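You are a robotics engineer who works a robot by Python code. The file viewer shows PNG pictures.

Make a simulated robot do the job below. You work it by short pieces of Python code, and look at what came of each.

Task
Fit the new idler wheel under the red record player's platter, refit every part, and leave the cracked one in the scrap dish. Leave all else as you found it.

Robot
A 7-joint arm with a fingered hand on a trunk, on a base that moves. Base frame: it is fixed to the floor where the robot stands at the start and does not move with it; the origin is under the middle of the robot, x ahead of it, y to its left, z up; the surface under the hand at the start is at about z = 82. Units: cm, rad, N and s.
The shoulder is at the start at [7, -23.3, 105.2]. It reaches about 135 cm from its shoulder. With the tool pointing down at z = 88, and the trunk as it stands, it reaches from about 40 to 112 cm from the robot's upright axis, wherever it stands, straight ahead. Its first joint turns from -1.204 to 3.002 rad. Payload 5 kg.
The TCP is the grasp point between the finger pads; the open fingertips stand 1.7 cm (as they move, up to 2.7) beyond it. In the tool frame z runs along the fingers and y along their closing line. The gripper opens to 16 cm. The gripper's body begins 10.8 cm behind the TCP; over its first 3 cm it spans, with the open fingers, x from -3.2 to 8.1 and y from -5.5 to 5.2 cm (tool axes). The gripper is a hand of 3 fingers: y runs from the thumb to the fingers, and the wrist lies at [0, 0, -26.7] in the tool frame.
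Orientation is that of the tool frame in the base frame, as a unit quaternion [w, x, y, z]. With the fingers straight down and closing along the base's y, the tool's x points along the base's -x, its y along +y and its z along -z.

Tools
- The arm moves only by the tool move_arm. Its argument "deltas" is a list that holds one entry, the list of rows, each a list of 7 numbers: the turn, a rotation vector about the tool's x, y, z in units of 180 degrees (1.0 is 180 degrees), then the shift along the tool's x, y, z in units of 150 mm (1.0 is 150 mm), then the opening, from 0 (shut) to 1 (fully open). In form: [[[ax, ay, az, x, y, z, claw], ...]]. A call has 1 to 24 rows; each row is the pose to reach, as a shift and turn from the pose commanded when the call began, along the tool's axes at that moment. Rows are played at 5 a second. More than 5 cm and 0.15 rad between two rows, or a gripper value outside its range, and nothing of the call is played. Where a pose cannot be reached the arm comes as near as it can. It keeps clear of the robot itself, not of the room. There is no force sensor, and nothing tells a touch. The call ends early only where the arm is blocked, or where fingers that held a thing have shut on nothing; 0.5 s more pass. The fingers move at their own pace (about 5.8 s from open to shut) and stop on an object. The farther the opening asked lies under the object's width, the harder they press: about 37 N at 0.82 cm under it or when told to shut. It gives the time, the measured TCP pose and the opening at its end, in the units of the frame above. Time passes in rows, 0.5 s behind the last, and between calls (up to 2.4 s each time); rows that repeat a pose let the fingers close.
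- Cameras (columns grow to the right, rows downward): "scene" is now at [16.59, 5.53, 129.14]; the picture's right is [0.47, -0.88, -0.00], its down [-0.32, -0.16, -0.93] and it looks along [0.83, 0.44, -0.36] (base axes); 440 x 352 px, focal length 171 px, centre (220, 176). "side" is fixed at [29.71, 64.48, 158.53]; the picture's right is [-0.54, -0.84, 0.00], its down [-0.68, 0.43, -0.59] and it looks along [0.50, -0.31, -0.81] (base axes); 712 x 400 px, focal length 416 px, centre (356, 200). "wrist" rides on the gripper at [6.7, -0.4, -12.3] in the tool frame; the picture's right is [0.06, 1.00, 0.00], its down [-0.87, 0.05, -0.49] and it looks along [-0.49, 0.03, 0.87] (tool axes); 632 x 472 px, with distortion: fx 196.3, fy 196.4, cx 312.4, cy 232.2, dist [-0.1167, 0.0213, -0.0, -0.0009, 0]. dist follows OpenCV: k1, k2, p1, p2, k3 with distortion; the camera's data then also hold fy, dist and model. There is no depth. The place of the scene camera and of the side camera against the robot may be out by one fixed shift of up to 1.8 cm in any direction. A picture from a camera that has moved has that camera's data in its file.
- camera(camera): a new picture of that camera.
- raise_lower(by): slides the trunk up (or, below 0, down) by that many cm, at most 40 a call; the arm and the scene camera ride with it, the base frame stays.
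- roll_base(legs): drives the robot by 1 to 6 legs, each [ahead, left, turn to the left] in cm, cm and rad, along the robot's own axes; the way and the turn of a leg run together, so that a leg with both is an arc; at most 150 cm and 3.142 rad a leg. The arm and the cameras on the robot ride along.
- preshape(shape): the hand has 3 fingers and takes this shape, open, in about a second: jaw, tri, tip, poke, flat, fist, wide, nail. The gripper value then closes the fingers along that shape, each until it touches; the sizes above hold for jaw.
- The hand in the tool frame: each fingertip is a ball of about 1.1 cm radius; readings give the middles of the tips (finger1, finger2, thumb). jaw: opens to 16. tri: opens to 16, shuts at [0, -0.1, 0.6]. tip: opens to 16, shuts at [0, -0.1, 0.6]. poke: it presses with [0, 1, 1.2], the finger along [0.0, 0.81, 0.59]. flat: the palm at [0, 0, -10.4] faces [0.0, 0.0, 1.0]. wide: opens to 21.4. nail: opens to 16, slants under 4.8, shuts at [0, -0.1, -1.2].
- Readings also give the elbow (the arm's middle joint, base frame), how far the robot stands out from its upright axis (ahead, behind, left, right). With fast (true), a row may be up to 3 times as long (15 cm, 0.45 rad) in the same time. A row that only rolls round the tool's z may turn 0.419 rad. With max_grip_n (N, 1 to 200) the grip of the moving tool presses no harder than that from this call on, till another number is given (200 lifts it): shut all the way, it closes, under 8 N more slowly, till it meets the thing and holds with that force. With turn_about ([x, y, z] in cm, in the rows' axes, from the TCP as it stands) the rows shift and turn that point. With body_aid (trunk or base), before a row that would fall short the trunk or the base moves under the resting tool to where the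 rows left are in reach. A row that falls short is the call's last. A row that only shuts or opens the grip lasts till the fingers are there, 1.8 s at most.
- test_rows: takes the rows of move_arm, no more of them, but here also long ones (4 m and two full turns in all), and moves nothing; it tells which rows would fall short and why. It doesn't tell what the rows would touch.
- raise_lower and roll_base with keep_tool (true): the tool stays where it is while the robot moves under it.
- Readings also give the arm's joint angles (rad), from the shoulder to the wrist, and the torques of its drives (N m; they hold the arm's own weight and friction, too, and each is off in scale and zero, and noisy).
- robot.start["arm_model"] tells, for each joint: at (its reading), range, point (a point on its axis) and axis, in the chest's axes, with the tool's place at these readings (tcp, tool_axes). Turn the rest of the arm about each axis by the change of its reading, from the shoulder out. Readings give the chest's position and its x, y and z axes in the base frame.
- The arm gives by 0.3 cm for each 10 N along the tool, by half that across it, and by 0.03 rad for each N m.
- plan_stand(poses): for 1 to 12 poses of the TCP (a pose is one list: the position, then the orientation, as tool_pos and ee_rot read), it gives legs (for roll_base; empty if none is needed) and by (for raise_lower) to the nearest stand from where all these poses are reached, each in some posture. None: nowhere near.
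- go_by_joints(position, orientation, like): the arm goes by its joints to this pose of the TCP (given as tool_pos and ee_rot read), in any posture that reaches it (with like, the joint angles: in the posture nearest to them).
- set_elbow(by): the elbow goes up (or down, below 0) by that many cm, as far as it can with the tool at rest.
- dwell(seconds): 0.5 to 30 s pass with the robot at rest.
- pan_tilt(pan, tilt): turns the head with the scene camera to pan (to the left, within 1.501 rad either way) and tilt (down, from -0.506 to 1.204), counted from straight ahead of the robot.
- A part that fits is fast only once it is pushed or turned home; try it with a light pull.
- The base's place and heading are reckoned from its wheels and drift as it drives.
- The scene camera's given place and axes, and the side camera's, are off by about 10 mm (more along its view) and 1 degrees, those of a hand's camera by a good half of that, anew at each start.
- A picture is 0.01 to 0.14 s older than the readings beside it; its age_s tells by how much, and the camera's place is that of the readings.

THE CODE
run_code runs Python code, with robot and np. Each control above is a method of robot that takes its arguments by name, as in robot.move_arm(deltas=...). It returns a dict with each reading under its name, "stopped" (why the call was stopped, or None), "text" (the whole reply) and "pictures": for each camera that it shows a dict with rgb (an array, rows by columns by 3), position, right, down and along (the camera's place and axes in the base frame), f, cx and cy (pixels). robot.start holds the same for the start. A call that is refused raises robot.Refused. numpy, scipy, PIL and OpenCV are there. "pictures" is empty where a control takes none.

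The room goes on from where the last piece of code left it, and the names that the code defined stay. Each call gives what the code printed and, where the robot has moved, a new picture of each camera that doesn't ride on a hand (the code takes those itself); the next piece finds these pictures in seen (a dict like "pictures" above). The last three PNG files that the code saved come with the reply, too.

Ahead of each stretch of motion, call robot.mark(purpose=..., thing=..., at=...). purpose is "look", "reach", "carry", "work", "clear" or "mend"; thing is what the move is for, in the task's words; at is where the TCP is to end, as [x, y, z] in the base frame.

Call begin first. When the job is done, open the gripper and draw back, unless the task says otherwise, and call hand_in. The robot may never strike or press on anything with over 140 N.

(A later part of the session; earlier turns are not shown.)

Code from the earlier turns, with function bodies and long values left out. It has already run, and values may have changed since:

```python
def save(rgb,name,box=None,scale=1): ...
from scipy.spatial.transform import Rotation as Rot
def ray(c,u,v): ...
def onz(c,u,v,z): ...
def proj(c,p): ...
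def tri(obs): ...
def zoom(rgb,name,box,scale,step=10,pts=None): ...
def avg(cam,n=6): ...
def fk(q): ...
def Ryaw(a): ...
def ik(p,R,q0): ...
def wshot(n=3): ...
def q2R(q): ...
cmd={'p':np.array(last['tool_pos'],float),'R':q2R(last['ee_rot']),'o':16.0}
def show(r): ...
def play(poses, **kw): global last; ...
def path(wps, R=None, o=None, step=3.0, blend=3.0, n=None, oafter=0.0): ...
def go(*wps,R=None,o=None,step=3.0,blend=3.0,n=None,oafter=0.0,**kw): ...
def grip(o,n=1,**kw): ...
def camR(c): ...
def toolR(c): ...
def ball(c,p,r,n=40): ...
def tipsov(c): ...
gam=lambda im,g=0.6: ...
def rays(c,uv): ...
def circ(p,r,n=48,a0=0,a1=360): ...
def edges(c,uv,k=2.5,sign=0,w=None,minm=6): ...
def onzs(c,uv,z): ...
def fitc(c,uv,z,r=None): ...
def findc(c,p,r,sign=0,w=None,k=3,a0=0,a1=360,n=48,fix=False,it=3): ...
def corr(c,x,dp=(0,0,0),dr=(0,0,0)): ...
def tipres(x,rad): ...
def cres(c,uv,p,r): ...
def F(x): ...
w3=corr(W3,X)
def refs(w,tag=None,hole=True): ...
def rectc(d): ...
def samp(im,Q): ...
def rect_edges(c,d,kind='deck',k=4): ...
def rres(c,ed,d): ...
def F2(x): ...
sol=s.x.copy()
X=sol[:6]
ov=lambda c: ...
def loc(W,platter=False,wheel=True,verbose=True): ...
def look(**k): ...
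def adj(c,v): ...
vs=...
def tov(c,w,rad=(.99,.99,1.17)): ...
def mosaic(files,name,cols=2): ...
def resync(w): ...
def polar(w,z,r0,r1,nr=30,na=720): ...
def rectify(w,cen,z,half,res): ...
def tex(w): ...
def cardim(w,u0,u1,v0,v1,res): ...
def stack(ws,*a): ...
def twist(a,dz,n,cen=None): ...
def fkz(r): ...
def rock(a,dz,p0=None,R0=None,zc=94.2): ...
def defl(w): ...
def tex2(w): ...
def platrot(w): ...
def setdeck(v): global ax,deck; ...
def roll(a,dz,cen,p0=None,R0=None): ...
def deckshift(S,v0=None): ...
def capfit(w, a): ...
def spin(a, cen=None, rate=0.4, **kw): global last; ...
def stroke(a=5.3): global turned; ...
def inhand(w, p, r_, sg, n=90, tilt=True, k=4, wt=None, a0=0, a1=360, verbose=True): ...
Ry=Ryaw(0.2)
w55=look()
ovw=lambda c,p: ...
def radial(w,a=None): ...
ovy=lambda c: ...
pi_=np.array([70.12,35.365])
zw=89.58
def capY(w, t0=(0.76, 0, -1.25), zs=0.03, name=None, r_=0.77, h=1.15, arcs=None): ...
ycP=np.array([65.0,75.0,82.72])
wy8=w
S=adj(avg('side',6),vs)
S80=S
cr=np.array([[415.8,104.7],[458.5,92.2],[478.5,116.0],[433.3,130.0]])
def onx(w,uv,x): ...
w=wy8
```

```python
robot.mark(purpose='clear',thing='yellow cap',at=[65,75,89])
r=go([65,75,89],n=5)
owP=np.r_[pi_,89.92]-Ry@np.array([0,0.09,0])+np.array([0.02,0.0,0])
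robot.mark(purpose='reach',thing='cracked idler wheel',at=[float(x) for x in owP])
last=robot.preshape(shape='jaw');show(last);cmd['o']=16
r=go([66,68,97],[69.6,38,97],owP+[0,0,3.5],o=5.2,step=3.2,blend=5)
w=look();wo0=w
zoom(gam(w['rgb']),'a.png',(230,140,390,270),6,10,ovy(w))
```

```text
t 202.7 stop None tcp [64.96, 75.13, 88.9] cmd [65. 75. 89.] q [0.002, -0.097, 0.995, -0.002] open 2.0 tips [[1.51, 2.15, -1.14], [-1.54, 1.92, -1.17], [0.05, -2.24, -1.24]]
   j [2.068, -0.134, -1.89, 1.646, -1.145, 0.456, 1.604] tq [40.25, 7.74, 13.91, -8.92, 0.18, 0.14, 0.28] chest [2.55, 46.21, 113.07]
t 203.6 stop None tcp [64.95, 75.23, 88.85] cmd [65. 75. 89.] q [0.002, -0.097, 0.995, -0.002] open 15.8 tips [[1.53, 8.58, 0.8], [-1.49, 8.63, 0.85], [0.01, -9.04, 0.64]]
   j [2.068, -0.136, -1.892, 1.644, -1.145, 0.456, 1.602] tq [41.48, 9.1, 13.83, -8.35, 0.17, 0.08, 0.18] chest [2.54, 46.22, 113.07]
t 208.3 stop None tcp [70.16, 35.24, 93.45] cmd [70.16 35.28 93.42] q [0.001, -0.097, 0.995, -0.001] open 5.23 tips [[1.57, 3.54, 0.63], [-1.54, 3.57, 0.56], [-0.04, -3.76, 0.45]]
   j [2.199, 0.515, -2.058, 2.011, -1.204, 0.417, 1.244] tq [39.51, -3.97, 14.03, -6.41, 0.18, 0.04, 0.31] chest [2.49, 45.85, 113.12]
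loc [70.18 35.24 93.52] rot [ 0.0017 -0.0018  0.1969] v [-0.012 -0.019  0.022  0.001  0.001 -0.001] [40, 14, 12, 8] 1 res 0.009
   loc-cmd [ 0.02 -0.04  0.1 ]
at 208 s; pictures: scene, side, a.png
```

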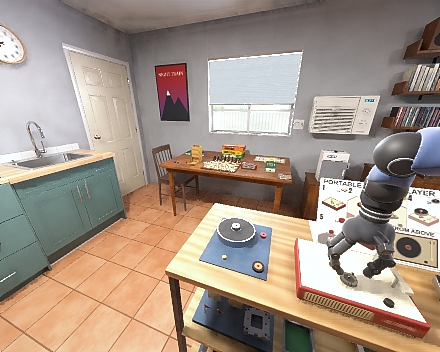

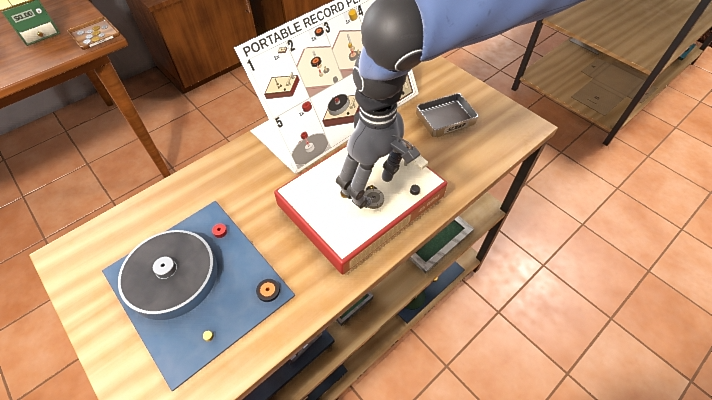

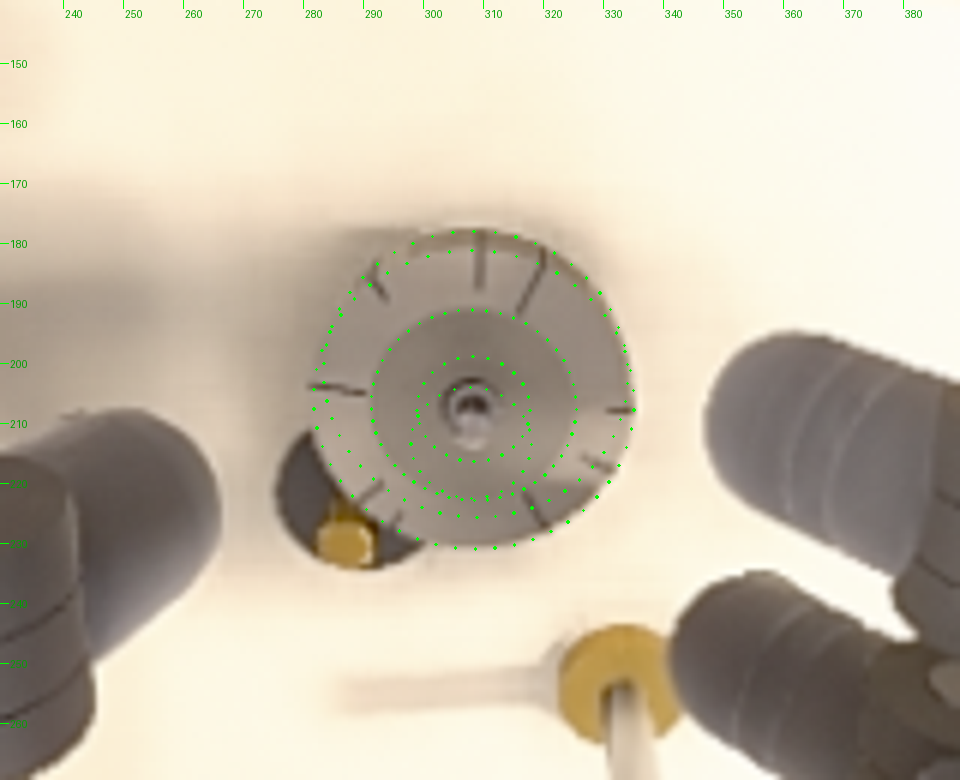

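```python
owP=owP+[-0.01,0.03,-0.08]
r=go(owP,n=5)
r=grip(2.0,6,max_grip_n=14)
w=look();defl(w);wo1=w
zoom(gam(w['rgb']),'a.png',(230,140,390,270),6,10,ovy(w))
if 3.0<last['opening']<4.3 and not last['stopped']:
    robot.mark(purpose='carry',thing='cracked idler wheel',at=[85,2.8,84.4])
    r=go(owP+[0,0,3.2],n=6)
    w=look();defl(w);wo2=w
    zoom(gam(w['rgb']),'b.png',(230,140,390,270),6,10,ovy(w))
```

```text
t 209.7 stop None tcp [70.16, 35.26, 89.81] cmd [70.15 35.31 89.84] q [0.001, -0.097, 0.995, -0.002] open 5.23 tips [[1.57, 3.54, 0.63], [-1.54, 3.57, 0.56], [-0.04, -3.76, 0.45]]
   j [2.157, 0.51, -2.079, 2.021, -1.176, 0.363, 1.258] tq [39.47, -4.17, 14.34, -6.28, 0.21, -0.12, 0.22] chest [2.49, 45.86, 113.14]
t 211.7 stop None tcp [70.18, 35.21, 89.79] cmd [70.15 35.31 89.84] q [0.002, -0.097, 0.995, -0.002] open 3.66 tips [[1.54, 2.8, 0.61], [-1.49, 2.76, 0.58], [0.02, -2.91, 0.4]]
   j [2.159, 0.51, -2.079, 2.021, -1.175, 0.363, 1.258] tq [40.63, -4.88, 16.53, -7.14, 0.7, 0.38, 0.26] chest [2.5, 45.83, 113.14]
loc [70.16 35.22 89.92] rot [ 0.0013 -0.0034  0.1972] v [-0.011 -0.072  0.014  0.003 -0.     0.001] [40, 11, 1, 10] 1 res 0.007
   loc-cmd [ 0.01 -0.08  0.08]
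  defl tool: rot [-0.001  -0.0035  0.0028] pos [ 0.   -0.08 -0.08]
t 213.3 stop None tcp [70.07, 35.22, 93.07] cmd [70.15 35.31 93.04] q [0.002, -0.097, 0.995, -0.002] open 3.65 tips [[1.54, 2.8, 0.61], [-1.49, 2.76, 0.58], [0.02, -2.91, 0.4]]
   j [2.203, 0.511, -2.066, 2.014, -1.196, 0.414, 1.248] tq [38.26, -4.78, 14.12, -8.12, 0.33, 0.19, 0.13] chest [2.46, 45.87, 113.09]
loc [70.13 35.17 93.11] rot [ 0.0005 -0.0023  0.1968] v [-0.065  0.005 -0.056  0.     0.    -0.   ] [40, 13, 11, 8] 1 res 0.008
   loc-cmd [-0.02 -0.13  0.07]
  defl tool: rot [-0.0002 -0.0024  0.0032] pos [ 0.04 -0.13 -0.07]
at 213 s; pictures: scene, side, a.png, b.png
```

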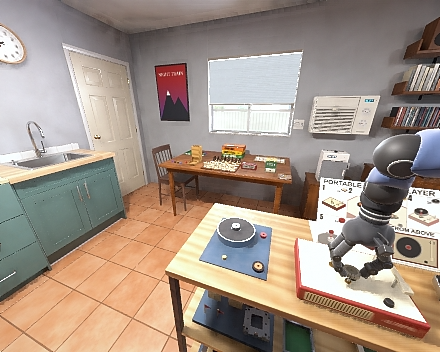

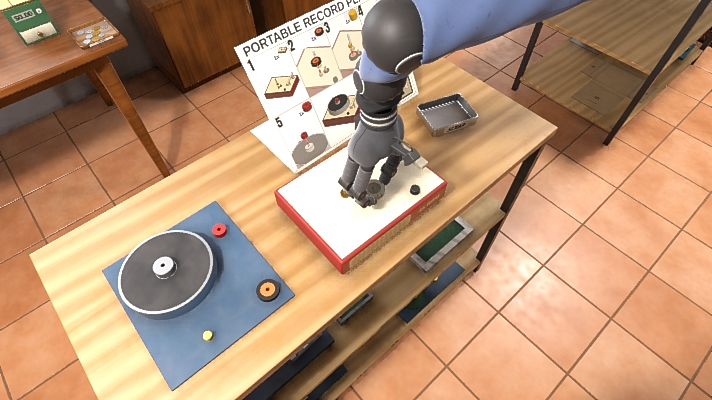

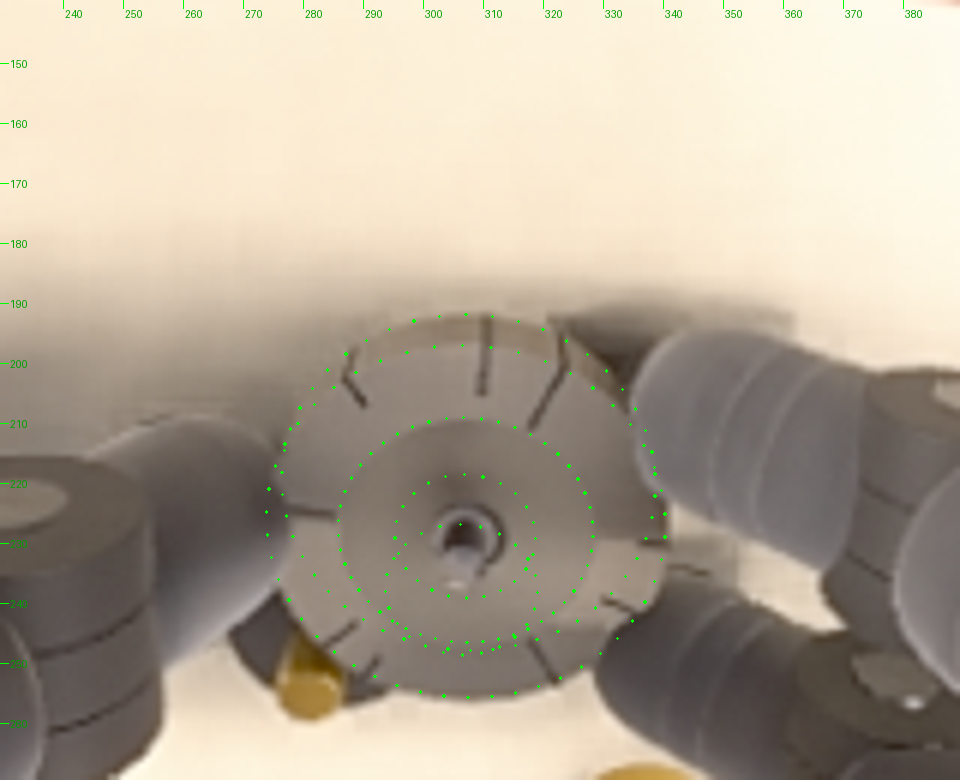

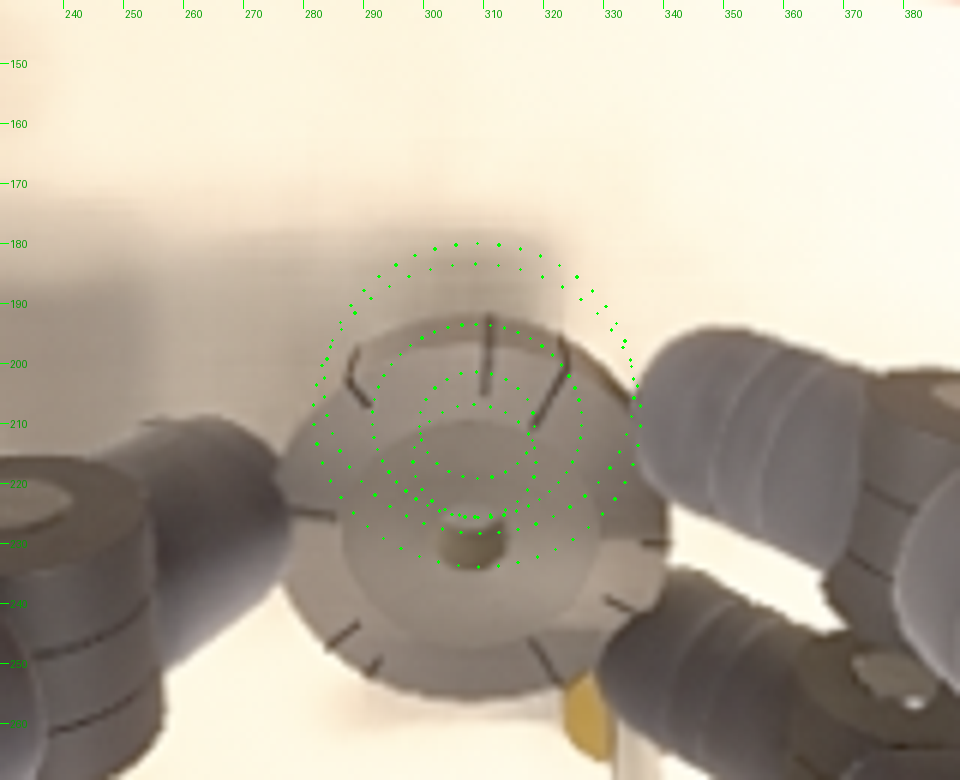

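```python
Rdish=Ryaw(-0.178)
dishP=np.array([85.0,2.85,84.5])-Rdish@np.array([0,0.25,0])
ps=path([[70.3,35,101.5],[83.8,5,101.5],dishP+[0,0,9],dishP+[0,0,4]],Rdish,None,3.6,5)
def rows_of(poses): return [[float(x) for x in np.r_[Rot.from_matrix(cmd['R'].T@R).as_rotvec()/np.pi,cmd['R'].T@(np.array(p)-cmd['p'])/15,np.clip(o/16,0,1)]] for p,R,o in poses]
print(robot.test_rows(deltas=[rows_of(ps)])['text'])
print(np.array([p for p,_,_ in ps]).round(1))
zoom(S80['rgb'],'a.png',(330,105,450,215),8,10,proj(S80,[[70.8,23,z] for z in np.arange(88,98)]+[[*onzs(S80,np.array([[375.5,140.5]]),88.05)[0,:2],z] for z in np.arange(88,98)]))
```

```text
every row is in reach
fingertips at the last pose, as now bent (base frame): [[83.9, 5.6, 88.0], [86.8, 4.9, 88.0], [84.4, -0.3, 88.2]]
[[ 70.2  35.3  93.3]
 [ 70.2  35.3  94. ]
 [ 70.2  35.2  95.2]
 [ 70.2  35.2  96.8]
 [ 70.3  34.9  98.8]
 [ 70.9  33.6 100.7]
 [ 72.   31.2 101.5]
 [ 73.3  28.4 101.5]
 [ 74.6  25.5 101.5]
 [ 76.   22.3 101.5]
 [ 77.4  19.1 101.5]
 [ 78.9  15.9 101.5]
 [ 80.3  12.7 101.5]
 [ 81.7   9.6 101.5]
 [ 83.    6.7 101. ]
 [ 84.    4.5  99.1]
 [ 84.5   3.6  96.6]
 [ 84.8   3.   94.3]
 [ 84.9   2.7  92.3]
 [ 85.    2.6  90.7]
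 [ 85.    2.6  89.5]
 [ 85.    2.6  88.7]
 [ 85.    2.6  88.5]]
at 213 s; pictures: scene, side, a.png
```

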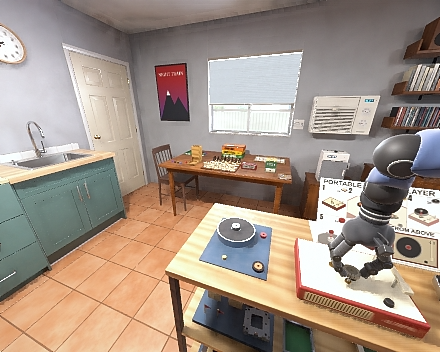

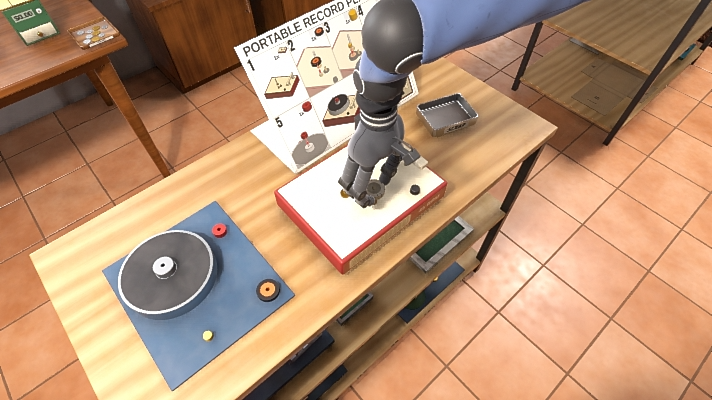

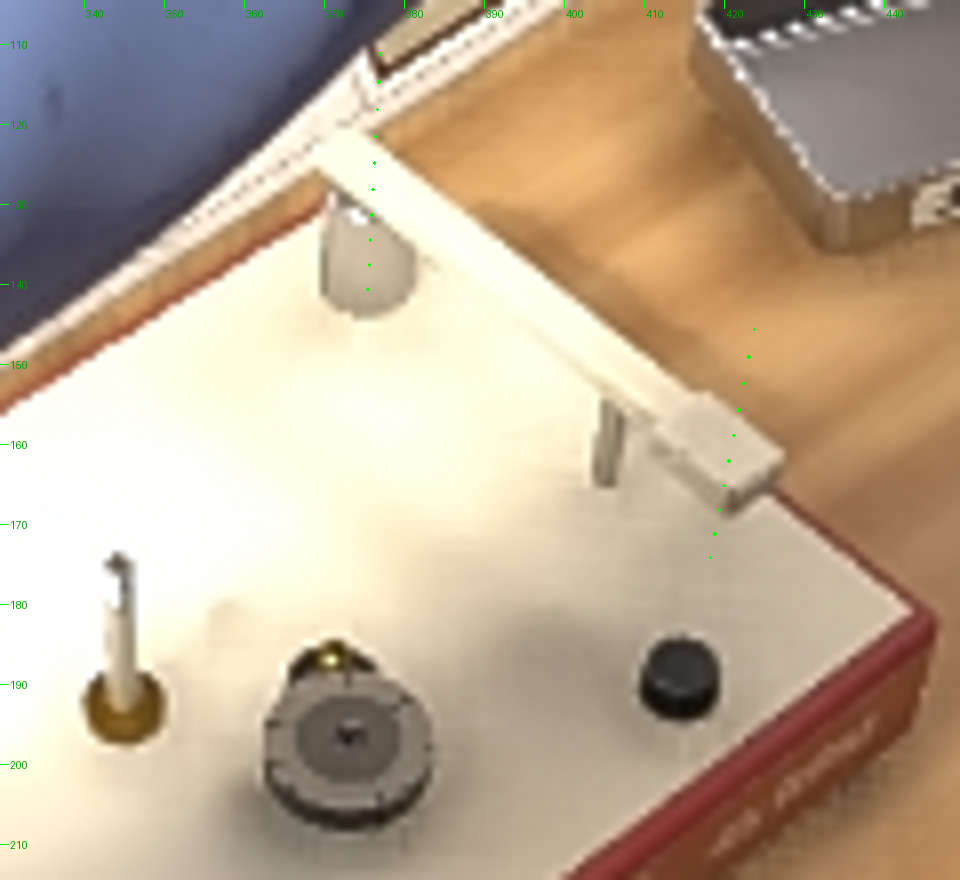

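```python
r=go([70.3,35,100],[83.8,5,100],dishP+[0,0,9],dishP+[0,0,3.5],R=Rdish,step=3.6,blend=5)
w=corr(wshot(),X);wo3=w
dc=onzs(S80,cr,85.4)
rim=np.vstack([np.linspace(dc[i],dc[(i+1)%4],20) for i in range(4)])
zoom(gam(w['rgb']),'a.png',(180,110,440,320),4.5,10,proj(w,rim))
```

```text
t 218.2 stop None tcp [84.96, 2.48, 88.11] cmd [84.96  2.6  88.  ] q [0.0, 0.088, 0.996, -0.001] open 3.65 tips [[1.54, 2.8, 0.61], [-1.49, 2.76, 0.58], [0.02, -2.91, 0.4]]
   j [2.164, 0.761, -2.328, 1.576, -1.248, 0.405, 0.897] tq [41.95, -11.09, 15.07, -7.19, 0.29, 0.19, 0.28] chest [2.67, 45.72, 113.17]
at 218 s; pictures: scene, side, a.png
```

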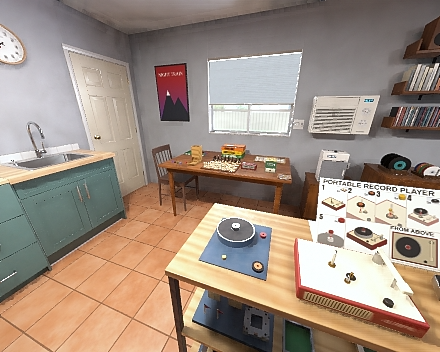

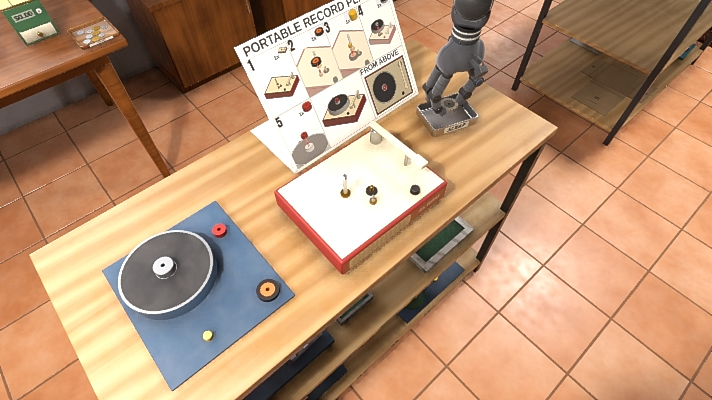

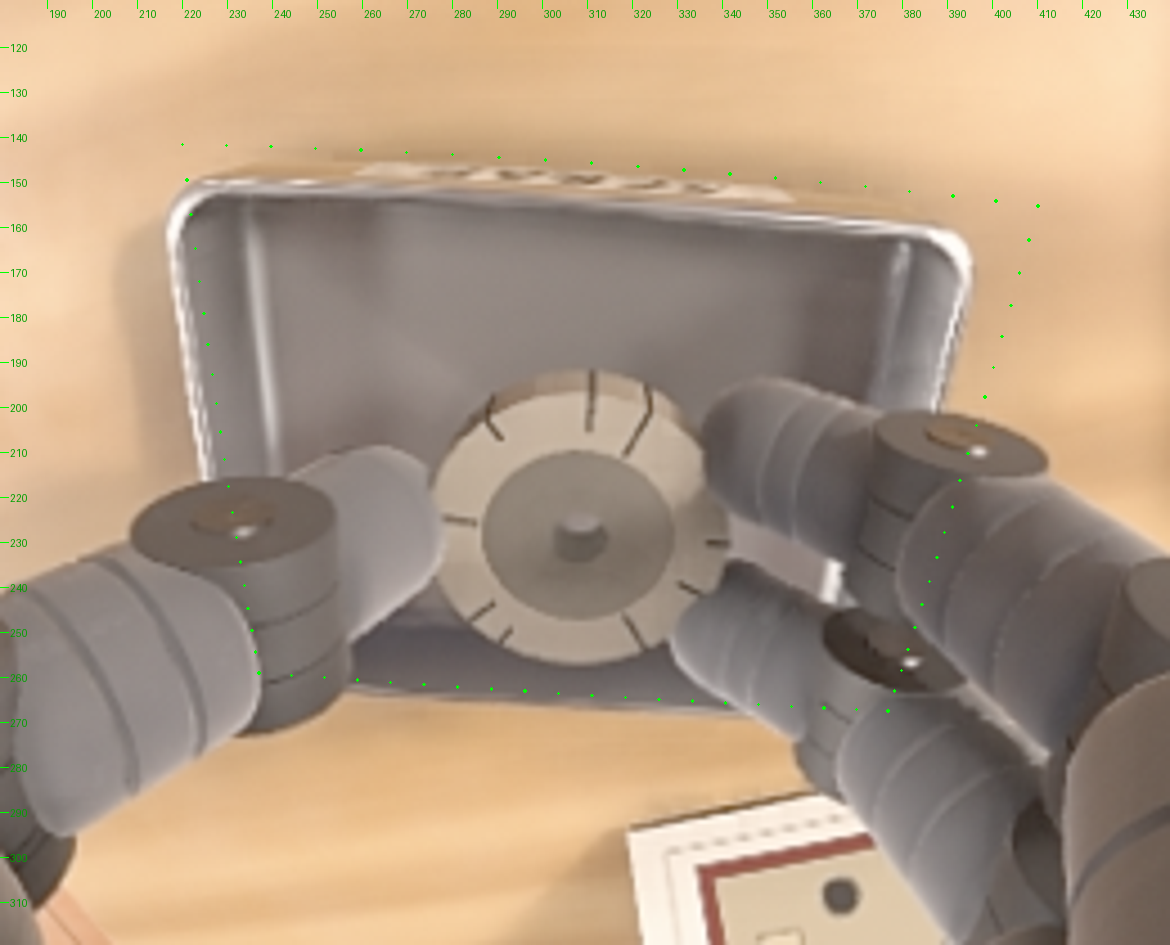

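```python
uv=np.array([[218.3,165],[225,215],[394,172],[387.5,200],[240,150.5],[380,160],[260,263],[340,267.5]])
for z in (84.4,84.8,85.2):
    T=(onzs(w,uv,z)-w['tcpc'])@w['Rt'];T2=(onzs(S80,cr,z)-w['tcpc'])@w['Rt']
    print(z,'wrist y',T[:4,1].round(2),'x',T[4:,0].round(2),'side',T2[:,:2].round(2).tolist())
print((onzs(w,np.array([[236.5,175],[239.5,205],[379,170],[364,238]]),82.6)-w['tcpc'])@w['Rt'])
print(w['tcpc'])
S=adj(avg('side',6),vs);S81=S
tipsB=w['tcpc']+w['tips']@w['Rt'].T
zoom(S['rgb'],'a.png',(400,50,500,145),9,10,proj(S,np.vstack([tipsB,circ(w['tcpc']+w['Rt']@[0,.15,.35],2.19),circ(w['tcpc']+w['Rt']@[0,.15,.35],1.4)])))
zoom(S['rgb'],'b.png',(335,165,395,215),16,10,proj(S,[[*pi_,z] for z in (88.05,88.58,89.58,90.3)]))
```

```text
84.4 wrist y [-6.81 -6.86  6.35  6.37] x [ 4.28  4.28 -5.82 -5.76] side [[-5.69, 5.99], [-5.7, -6.73], [4.13, -6.78], [4.12, 6.18]]
84.8 wrist y [-6.61 -6.66  6.18  6.2 ] x [ 4.33  4.34 -5.49 -5.44] side [[-5.31, 6.24], [-5.32, -6.42], [4.46, -6.47], [4.44, 6.42]]
85.2 wrist y [-6.42 -6.47  6.01  6.03] x [ 4.38  4.39 -5.17 -5.11] side [[-4.93, 6.48], [-4.93, -6.1], [4.78, -6.15], [4.77, 6.67]]
[[ 2.02526177 -6.16661509  5.46208464]
 [-0.72343475 -6.18922966  5.47086278]
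 [ 3.24271802  5.78220386  5.42258852]
 [-3.37234589  5.74759207  5.44365505]]
[85.00752768  2.44630547 88.05005889]
at 218 s; pictures: a.png, b.png
```

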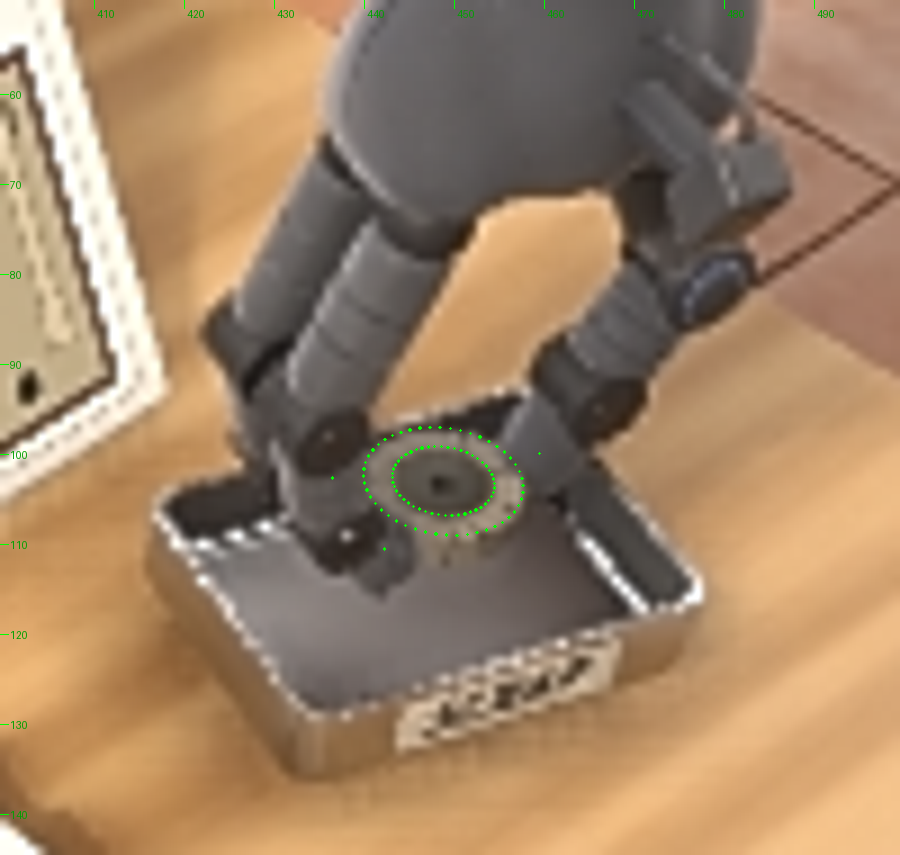

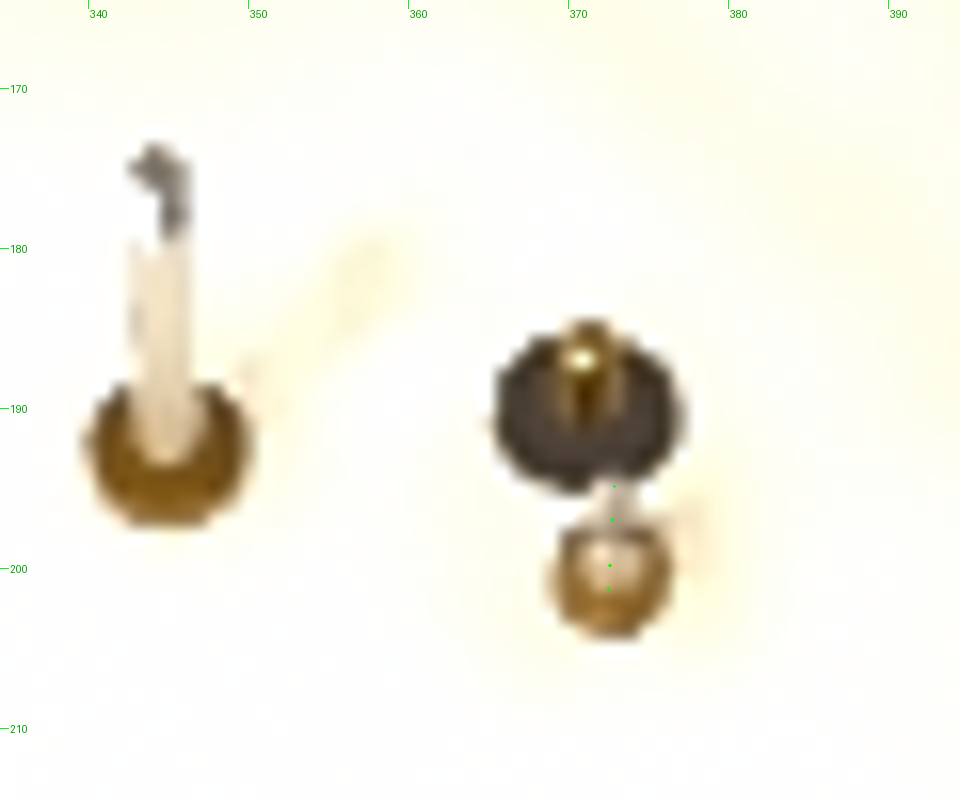

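```python
dP=cmd['p']+Rdish@np.array([-0.5,-0.47,0]);dP[2]=84.15
robot.mark(purpose='carry',thing='cracked idler wheel',at=[float(x) for x in dP])
r=go(dP+[0,0,2.4],dP,n=6,blend=1)
robot.mark(purpose='clear',thing='cracked idler wheel',at=[float(x) for x in dP+[0,0,8]])
r=grip(4.5,1)
w=corr(wshot(),X);wo4=w
zoom(gam(w['rgb']),'a.png',(180,110,440,320),4.5,10)
```

```text
t 219.8 stop None tcp [85.23, 2.03, 84.15] cmd [85.36  2.05 84.15] q [0.0, 0.088, 0.996, -0.001] open 3.65 tips [[1.54, 2.8, 0.61], [-1.49, 2.76, 0.58], [0.02, -2.91, 0.4]]
   j [2.11, 0.768, -2.325, 1.566, -1.213, 0.37, 0.897] tq [42.75, -11.01, 15.04, -6.93, 0.18, -0.08, 0.2] chest [2.68, 45.72, 113.17]
t 220.9 stop None tcp [85.2, 1.98, 84.17] cmd [85.36  2.05 84.15] q [0.0, 0.088, 0.996, -0.001] open 4.49 tips [[1.52, 3.24, 0.51], [-1.49, 3.26, 0.63], [-0.02, -3.41, 0.51]]
   j [2.11, 0.77, -2.325, 1.566, -1.215, 0.37, 0.897] tq [42.19, -11.43, 15.4, -6.93, 0.18, 0.1, 0.2] chest [2.68, 45.72, 113.17]
at 221 s; pictures: scene, side, a.png
```

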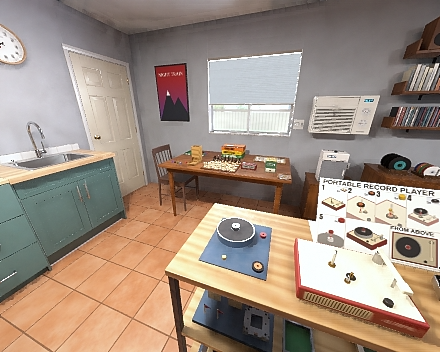

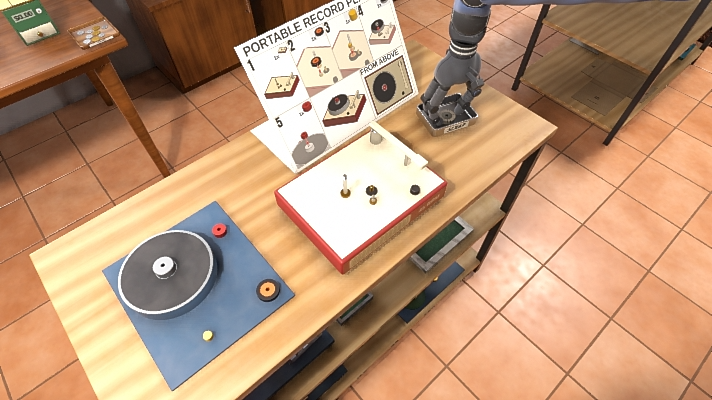

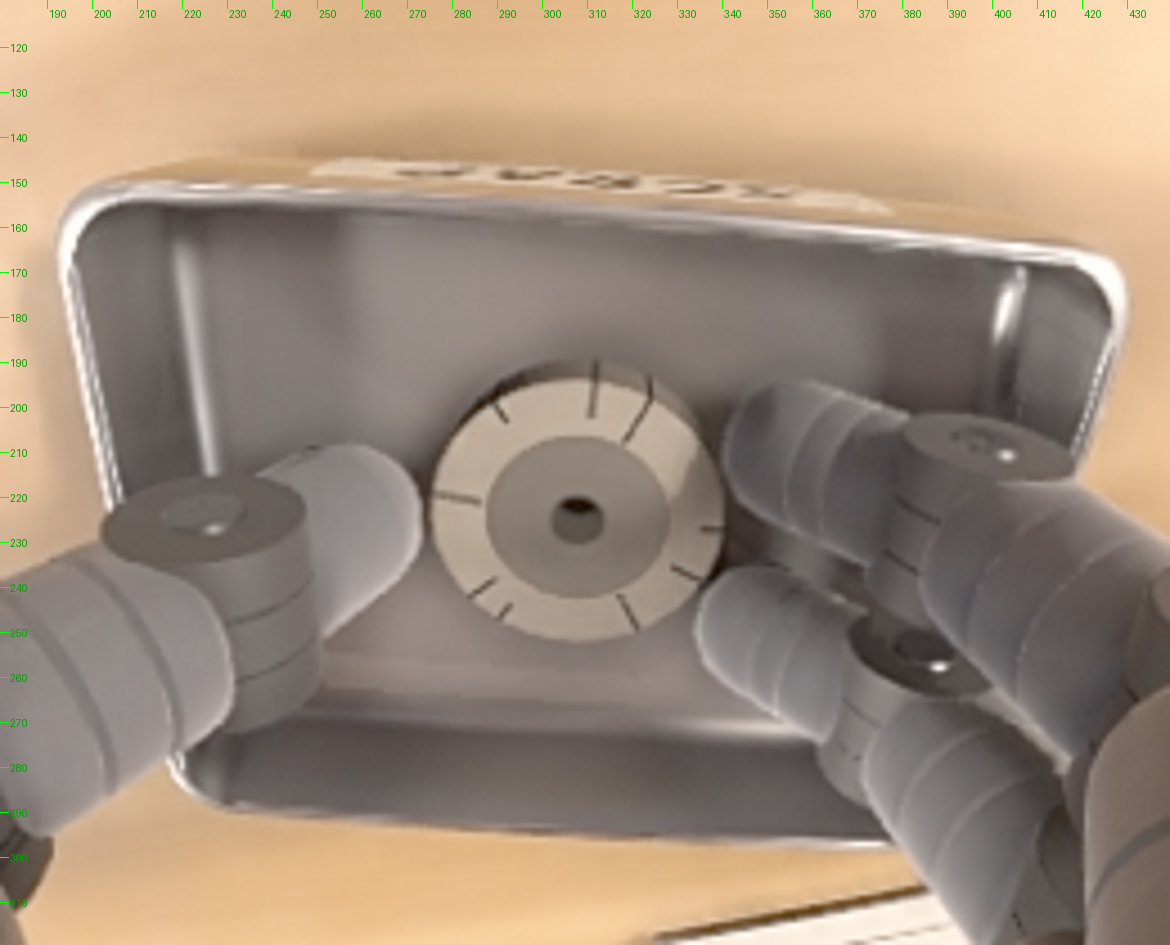

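```python
def golong(*wps,R=None,o=None,blend=6,n=24,ramp=4,oafter=0.0,**kw):
    fine=path(wps,R,o,3,blend,600,oafter);u0=(1-np.cos(np.pi*np.arange(1,601)/600))/2
    k=np.arange(n);v=np.minimum(1,np.minimum(k+.5,n-k-.5)/ramp);u=np.cumsum(v)/v.sum()
    return play([fine[min(599,np.searchsorted(u0,x))] for x in u[:-1]]+[fine[-1]],**kw)
nwP=np.r_[sol[14:16],84.3]-Ry@np.array([0,0.14,0])
robot.mark(purpose='reach',thing='new idler wheel',at=[float(x) for x in nwP])
r=golong(dP+[0,0,8],[82.5,9,99],[68.5,50,99],nwP+[0,0,9],nwP+[0,0,2.5],R=Ry,o=5.2,oafter=0.15)
w=look();wn0=w
x,t,e=inhand(w,sol[14:17],1.402,-1,tilt=False)
ovn=lambda w,p:proj(w,np.vstack([circ(p,1.402),circ(p,2.19),circ(p,.36,12),circ(np.array(p)-[0,0,1.05],2.19)]))
zoom(gam(w['rgb']),'a.png',(230,140,390,270),6,10,ovn(w,sol[14:17]))
```

```text
t 226.0 stop None tcp [66.33, 61.75, 86.74] cmd [66.4  61.73 86.8 ] q [0.0, -0.097, 0.995, -0.001] open 5.27 tips [[1.49, 3.61, 0.58], [-1.52, 3.69, 0.62], [0.05, -3.78, 0.45]]
   j [2.051, 0.082, -1.941, 1.845, -1.131, 0.37, 1.56] tq [43.04, 4.62, 15.36, -6.41, 0.3, 0.11, 0.34] chest [2.58, 46.13, 113.28]
loc [66.47 61.61 86.84] rot [0.0011 0.0002 0.1966] v [ 0.035 -0.212  0.17  -0.001 -0.     0.   ] [0, 2, 0, 0] 1 res 0.012
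   loc-cmd [ 0.07 -0.12  0.04]
circle at [66.416 61.882 83.658] tilt [ 0. -0.] in tool [0.002 0.272 3.181] 90 0.007
at 226 s; pictures: scene, side, a.png
```

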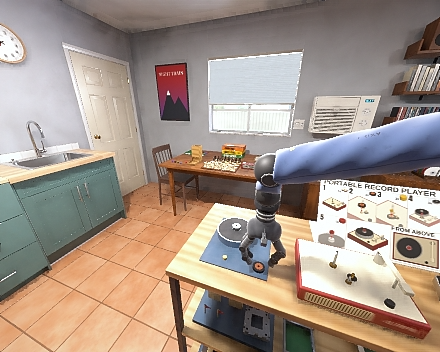

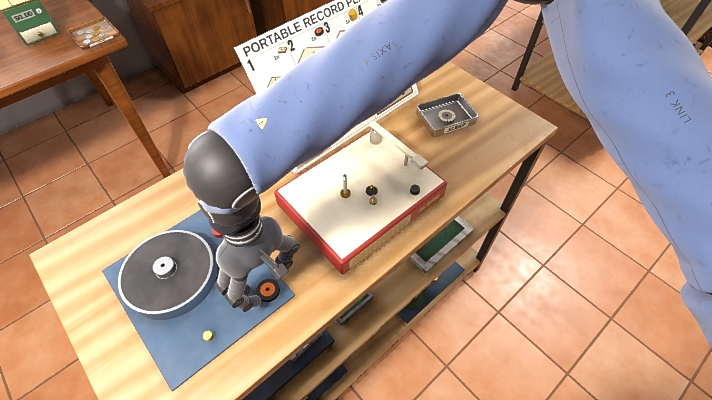

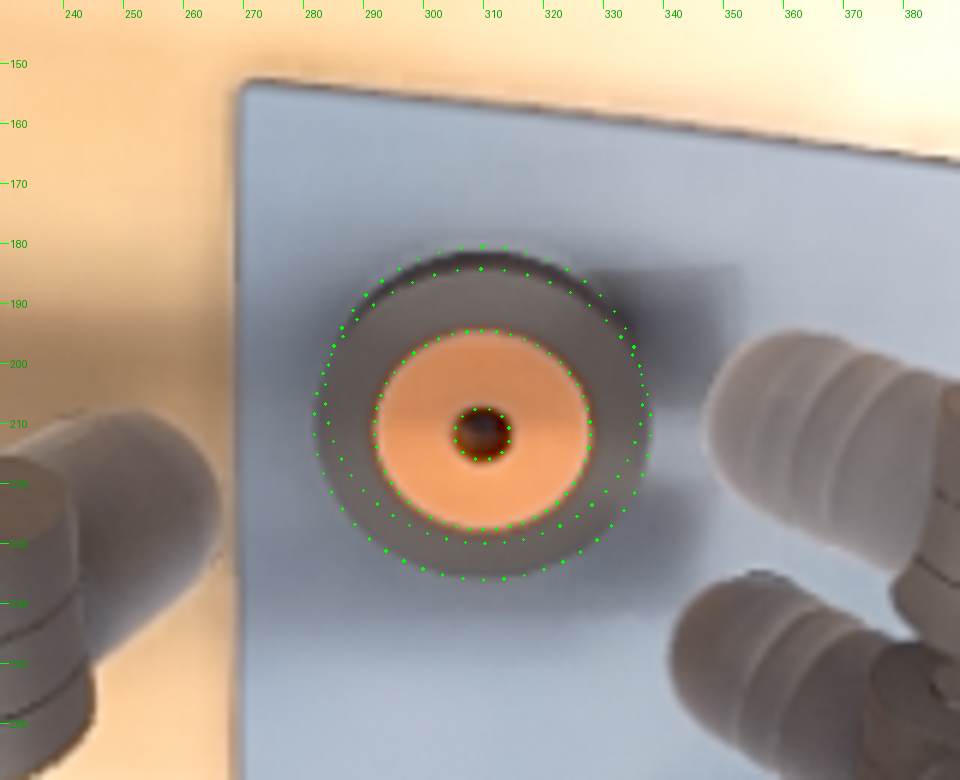

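```python
nwP=cmd['p']+Ry@np.array([0.03,0.11,0]);nwP[2]=84.1
r=go(nwP,n=4)
w=corr(wshot(),X);wn1=w;print(w['tcpc'])
x,t,e=inhand(w,sol[14:17],1.402,-1,tilt=False)
zoom(gam(w['rgb']),'a.png',(230,140,390,270),6,10,ovn(w,x[:3]))
```

```text
t 227.3 stop None tcp [66.29, 61.84, 84.37] cmd [66.35 61.83 84.1 ] q [0.001, -0.097, 0.995, 0.004] open 5.27 tips [[1.49, 3.61, 0.58], [-1.48, 3.57, 0.58], [0.05, -3.78, 0.45]]
   j [2.018, 0.08, -1.951, 1.848, -1.119, 0.333, 1.564] tq [39.02, 3.03, 12.11, -3.98, 0.11, 0.24, 0.13] chest [2.53, 46.12, 113.3]
[66.32123299 61.97242111 84.39169248]
circle at [66.355 62.102 83.637] tilt [0. 0.] in tool [-0.058  0.114  0.756] 90 0.007
at 227 s; pictures: scene, side, a.png
```

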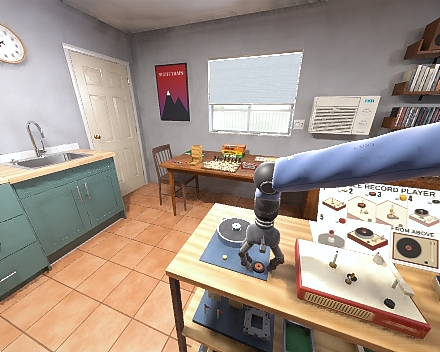

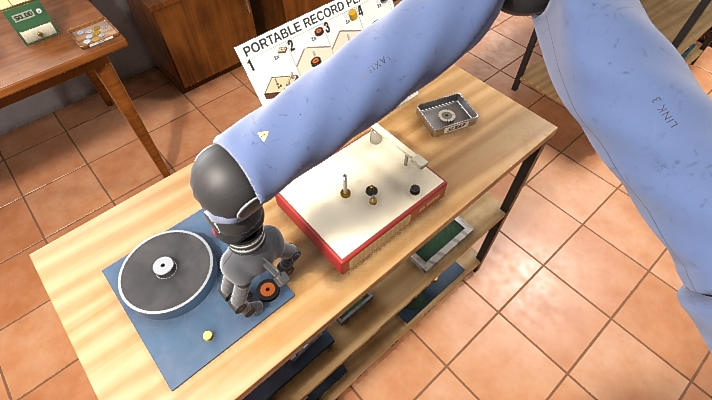

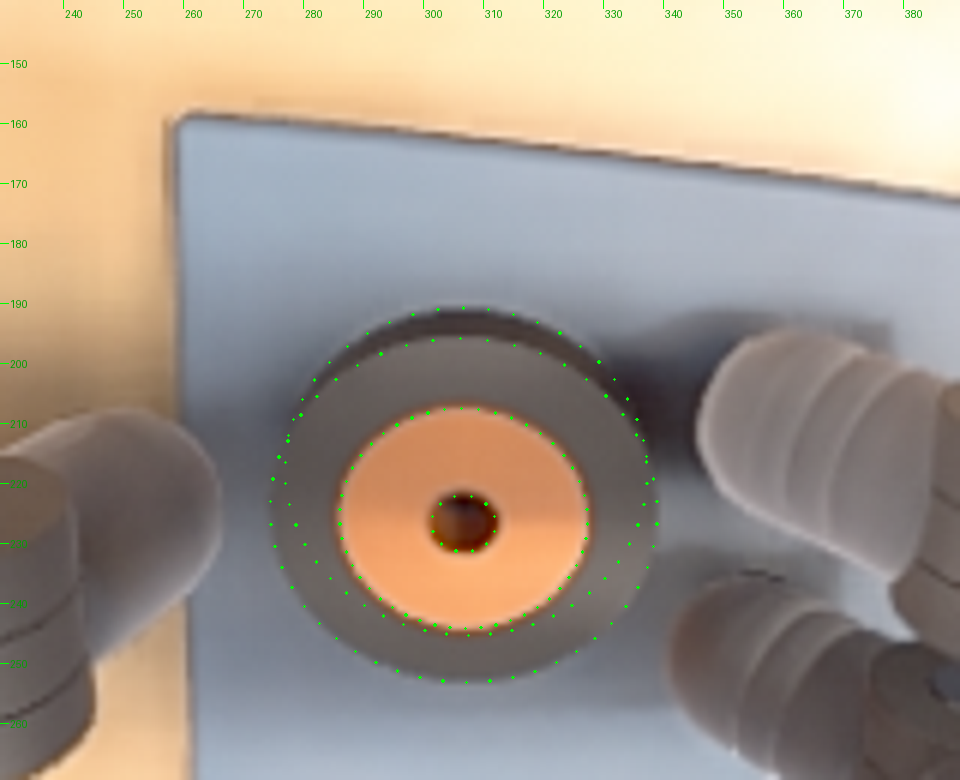

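```python
nwP[2]=84.2
r=play([(nwP,Ry,2.0)]*7,max_grip_n=10)
w=corr(wshot(),X);wn2=w
x,t,e=inhand(w,x[:3],1.402,-1,tilt=True)
robot.mark(purpose='carry',thing='new idler wheel',at=[70.15,35.25,90.3])
r=go(nwP+[0,0,1.2],n=3)
w=corr(wshot(),X);wn3=w
x,t,e=inhand(w,w['tcpc']+w['Rt']@t,1.402,-1,tilt=True)
zoom(gam(w['rgb']),'a.png',(230,140,390,270),6,10,ovn(w,x[:3]))
```

```text
t 229.4 stop None tcp [66.29, 61.8, 84.45] cmd [66.35 61.83 84.2 ] q [0.001, -0.097, 0.995, 0.002] open 3.67 tips [[1.46, 2.68, 0.63], [-1.55, 2.78, 0.57], [-0.01, -3.07, 0.53]]
   j [2.018, 0.08, -1.951, 1.848, -1.121, 0.333, 1.564] tq [39.87, 2.63, 14.85, -5.85, 0.76, -0.04, 0.2] chest [2.54, 46.11, 113.28]
circle at [66.483 61.939 83.607] tilt [-0.0039  0.0079] in tool [-0.073  0.15   0.732] 90 0.007
t 230.5 stop None tcp [66.28, 61.74, 85.35] cmd [66.35 61.83 85.4 ] q [0.0, -0.098, 0.995, -0.001] open 3.63 tips [[1.45, 2.76, 0.56], [-1.55, 2.78, 0.57], [-0.08, -2.87, 0.43]]
   j [2.039, 0.079, -1.953, 1.848, -1.119, 0.354, 1.566] tq [41.15, 3.21, 14.0, -6.72, 0.24, 0.01, 0.13] chest [2.59, 46.19, 113.13]
circle at [66.406 61.868 84.567] tilt [-0.0213  0.0077] in tool [-0.083  0.211  0.779] 90 0.007
at 230 s; pictures: scene, side, a.png
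```

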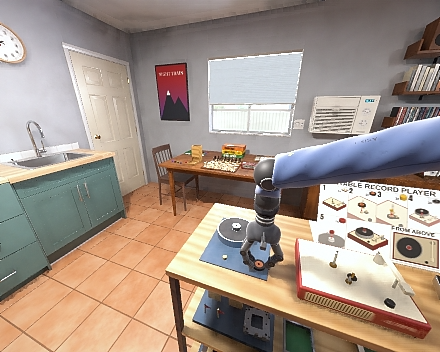

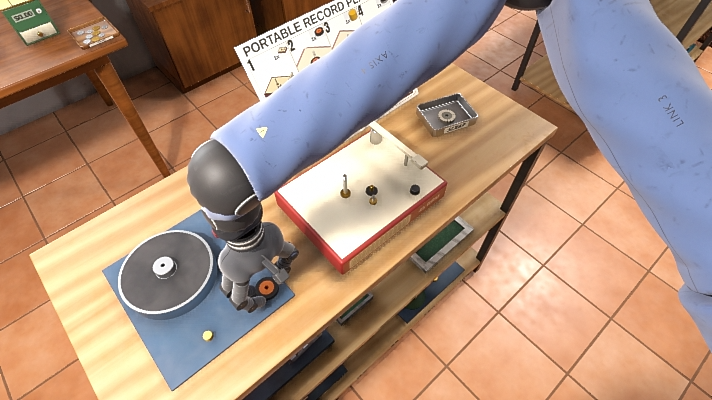

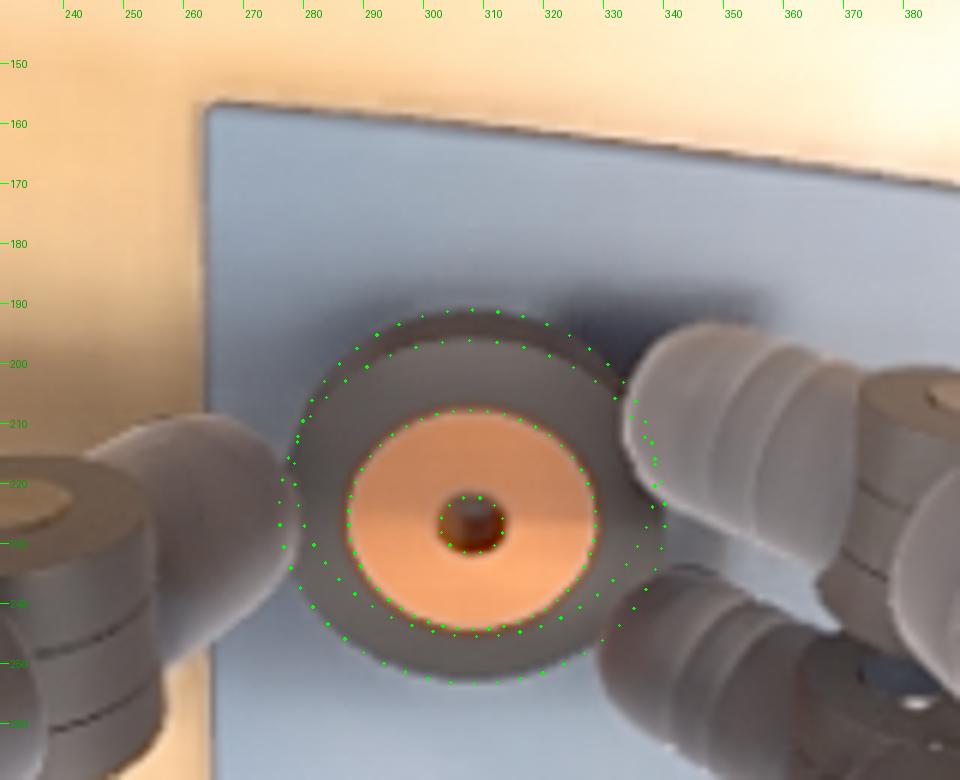

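```python
Rnw=Rot.from_rotvec([0.018,0.004,0]).as_matrix()@Ry
tN=np.array([0.0,0.21,0.66])
hP=np.r_[pi_,92.0]-Rnw@tN+[0,0.07,0]
print(hP)
r=go([66.4,61.5,95],[69.8,37,95.5],hP,R=Rnw,step=3.4,blend=5)
w=look(wheel=False);defl(w);wn4=w
x,t,e=inhand(w,w['tcpc']+w['Rt']@t,1.402,-1,tilt=True)
xo,to,e=inhand(wo2,wo2['tcpc']+wo2['Rt']@[0,.2,.35],1.402,1,tilt=False,k=2)
xo,to,e=inhand(wo3,wo3['tcpc']+wo3['Rt']@[0,.2,.35],1.402,1,tilt=False,k=2)
xo,to,e=inhand(wo1,[*pi_,zw],1.402,1,tilt=False,k=2)
xo,to,e=inhand(wo0,[*pi_,zw],1.402,1,tilt=False,k=2)
zoom(gam(w['rgb']),'a.png',(230,140,390,270),6,10,ovn(w,x[:3]))
pts=lambda c:proj(c,np.vstack([circ([*pi_,zw],.3,12),circ([*pi_,90.3],.3,12)]))
zoom(gam(wo0['rgb']),'b.png',(293,195,323,222),30,5,pts(wo0))
zoom(gam(wo1['rgb']),'c.png',(292,217,322,244),30,5,pts(wo1))
```

```text
[70.16435267 35.21734153 92.65601649]
t 234.1 stop None tcp [70.08, 35.16, 92.77] cmd [70.16 35.22 92.66] q [0.0, -0.098, 0.995, 0.008] open 3.49 tips [[1.45, 2.76, 0.56], [-1.55, 2.78, 0.57], [0.04, -2.88, 0.48]]
   j [2.189, 0.527, -2.059, 2.014, -1.19, 0.408, 1.241] tq [39.88, -4.95, 14.29, -7.02, 0.12, 0.06, 0.32] chest [2.62, 45.84, 113.02]
loc [70.15 35.15 92.79] rot [0.0161 0.0013 0.1979] v [-0.173 -0.014  0.116 -0.002  0.001  0.001] [40, 13, 10, 8] 0 res 0.008
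   loc-cmd [-0.02 -0.07  0.13]
  defl tool: rot [ 0.0023 -0.0007  0.0021] pos [ 0.03 -0.06 -0.13]
circle at [70.183 35.39  91.968] tilt [ 0.0006 -0.0115] in tool [-0.082  0.217  0.822] 90 0.008
circle at [70.071 35.367 92.858] tilt [-0. -0.] in tool [0.023 0.202 0.253] 46 0.008
circle at [85.032  2.648 87.777] tilt [-0. -0.] in tool [0.012 0.204 0.272] 90 0.008
circle at [70.112 35.393 89.641] tilt [-0. -0.] in tool [0.018 0.175 0.281] 44 0.007
circle at [70.116 35.335 89.56 ] tilt [ 0. -0.] in tool [0.05  0.101 3.963] 73 0.009
at 234 s; pictures: scene, side, a.png, b.png, c.png
```

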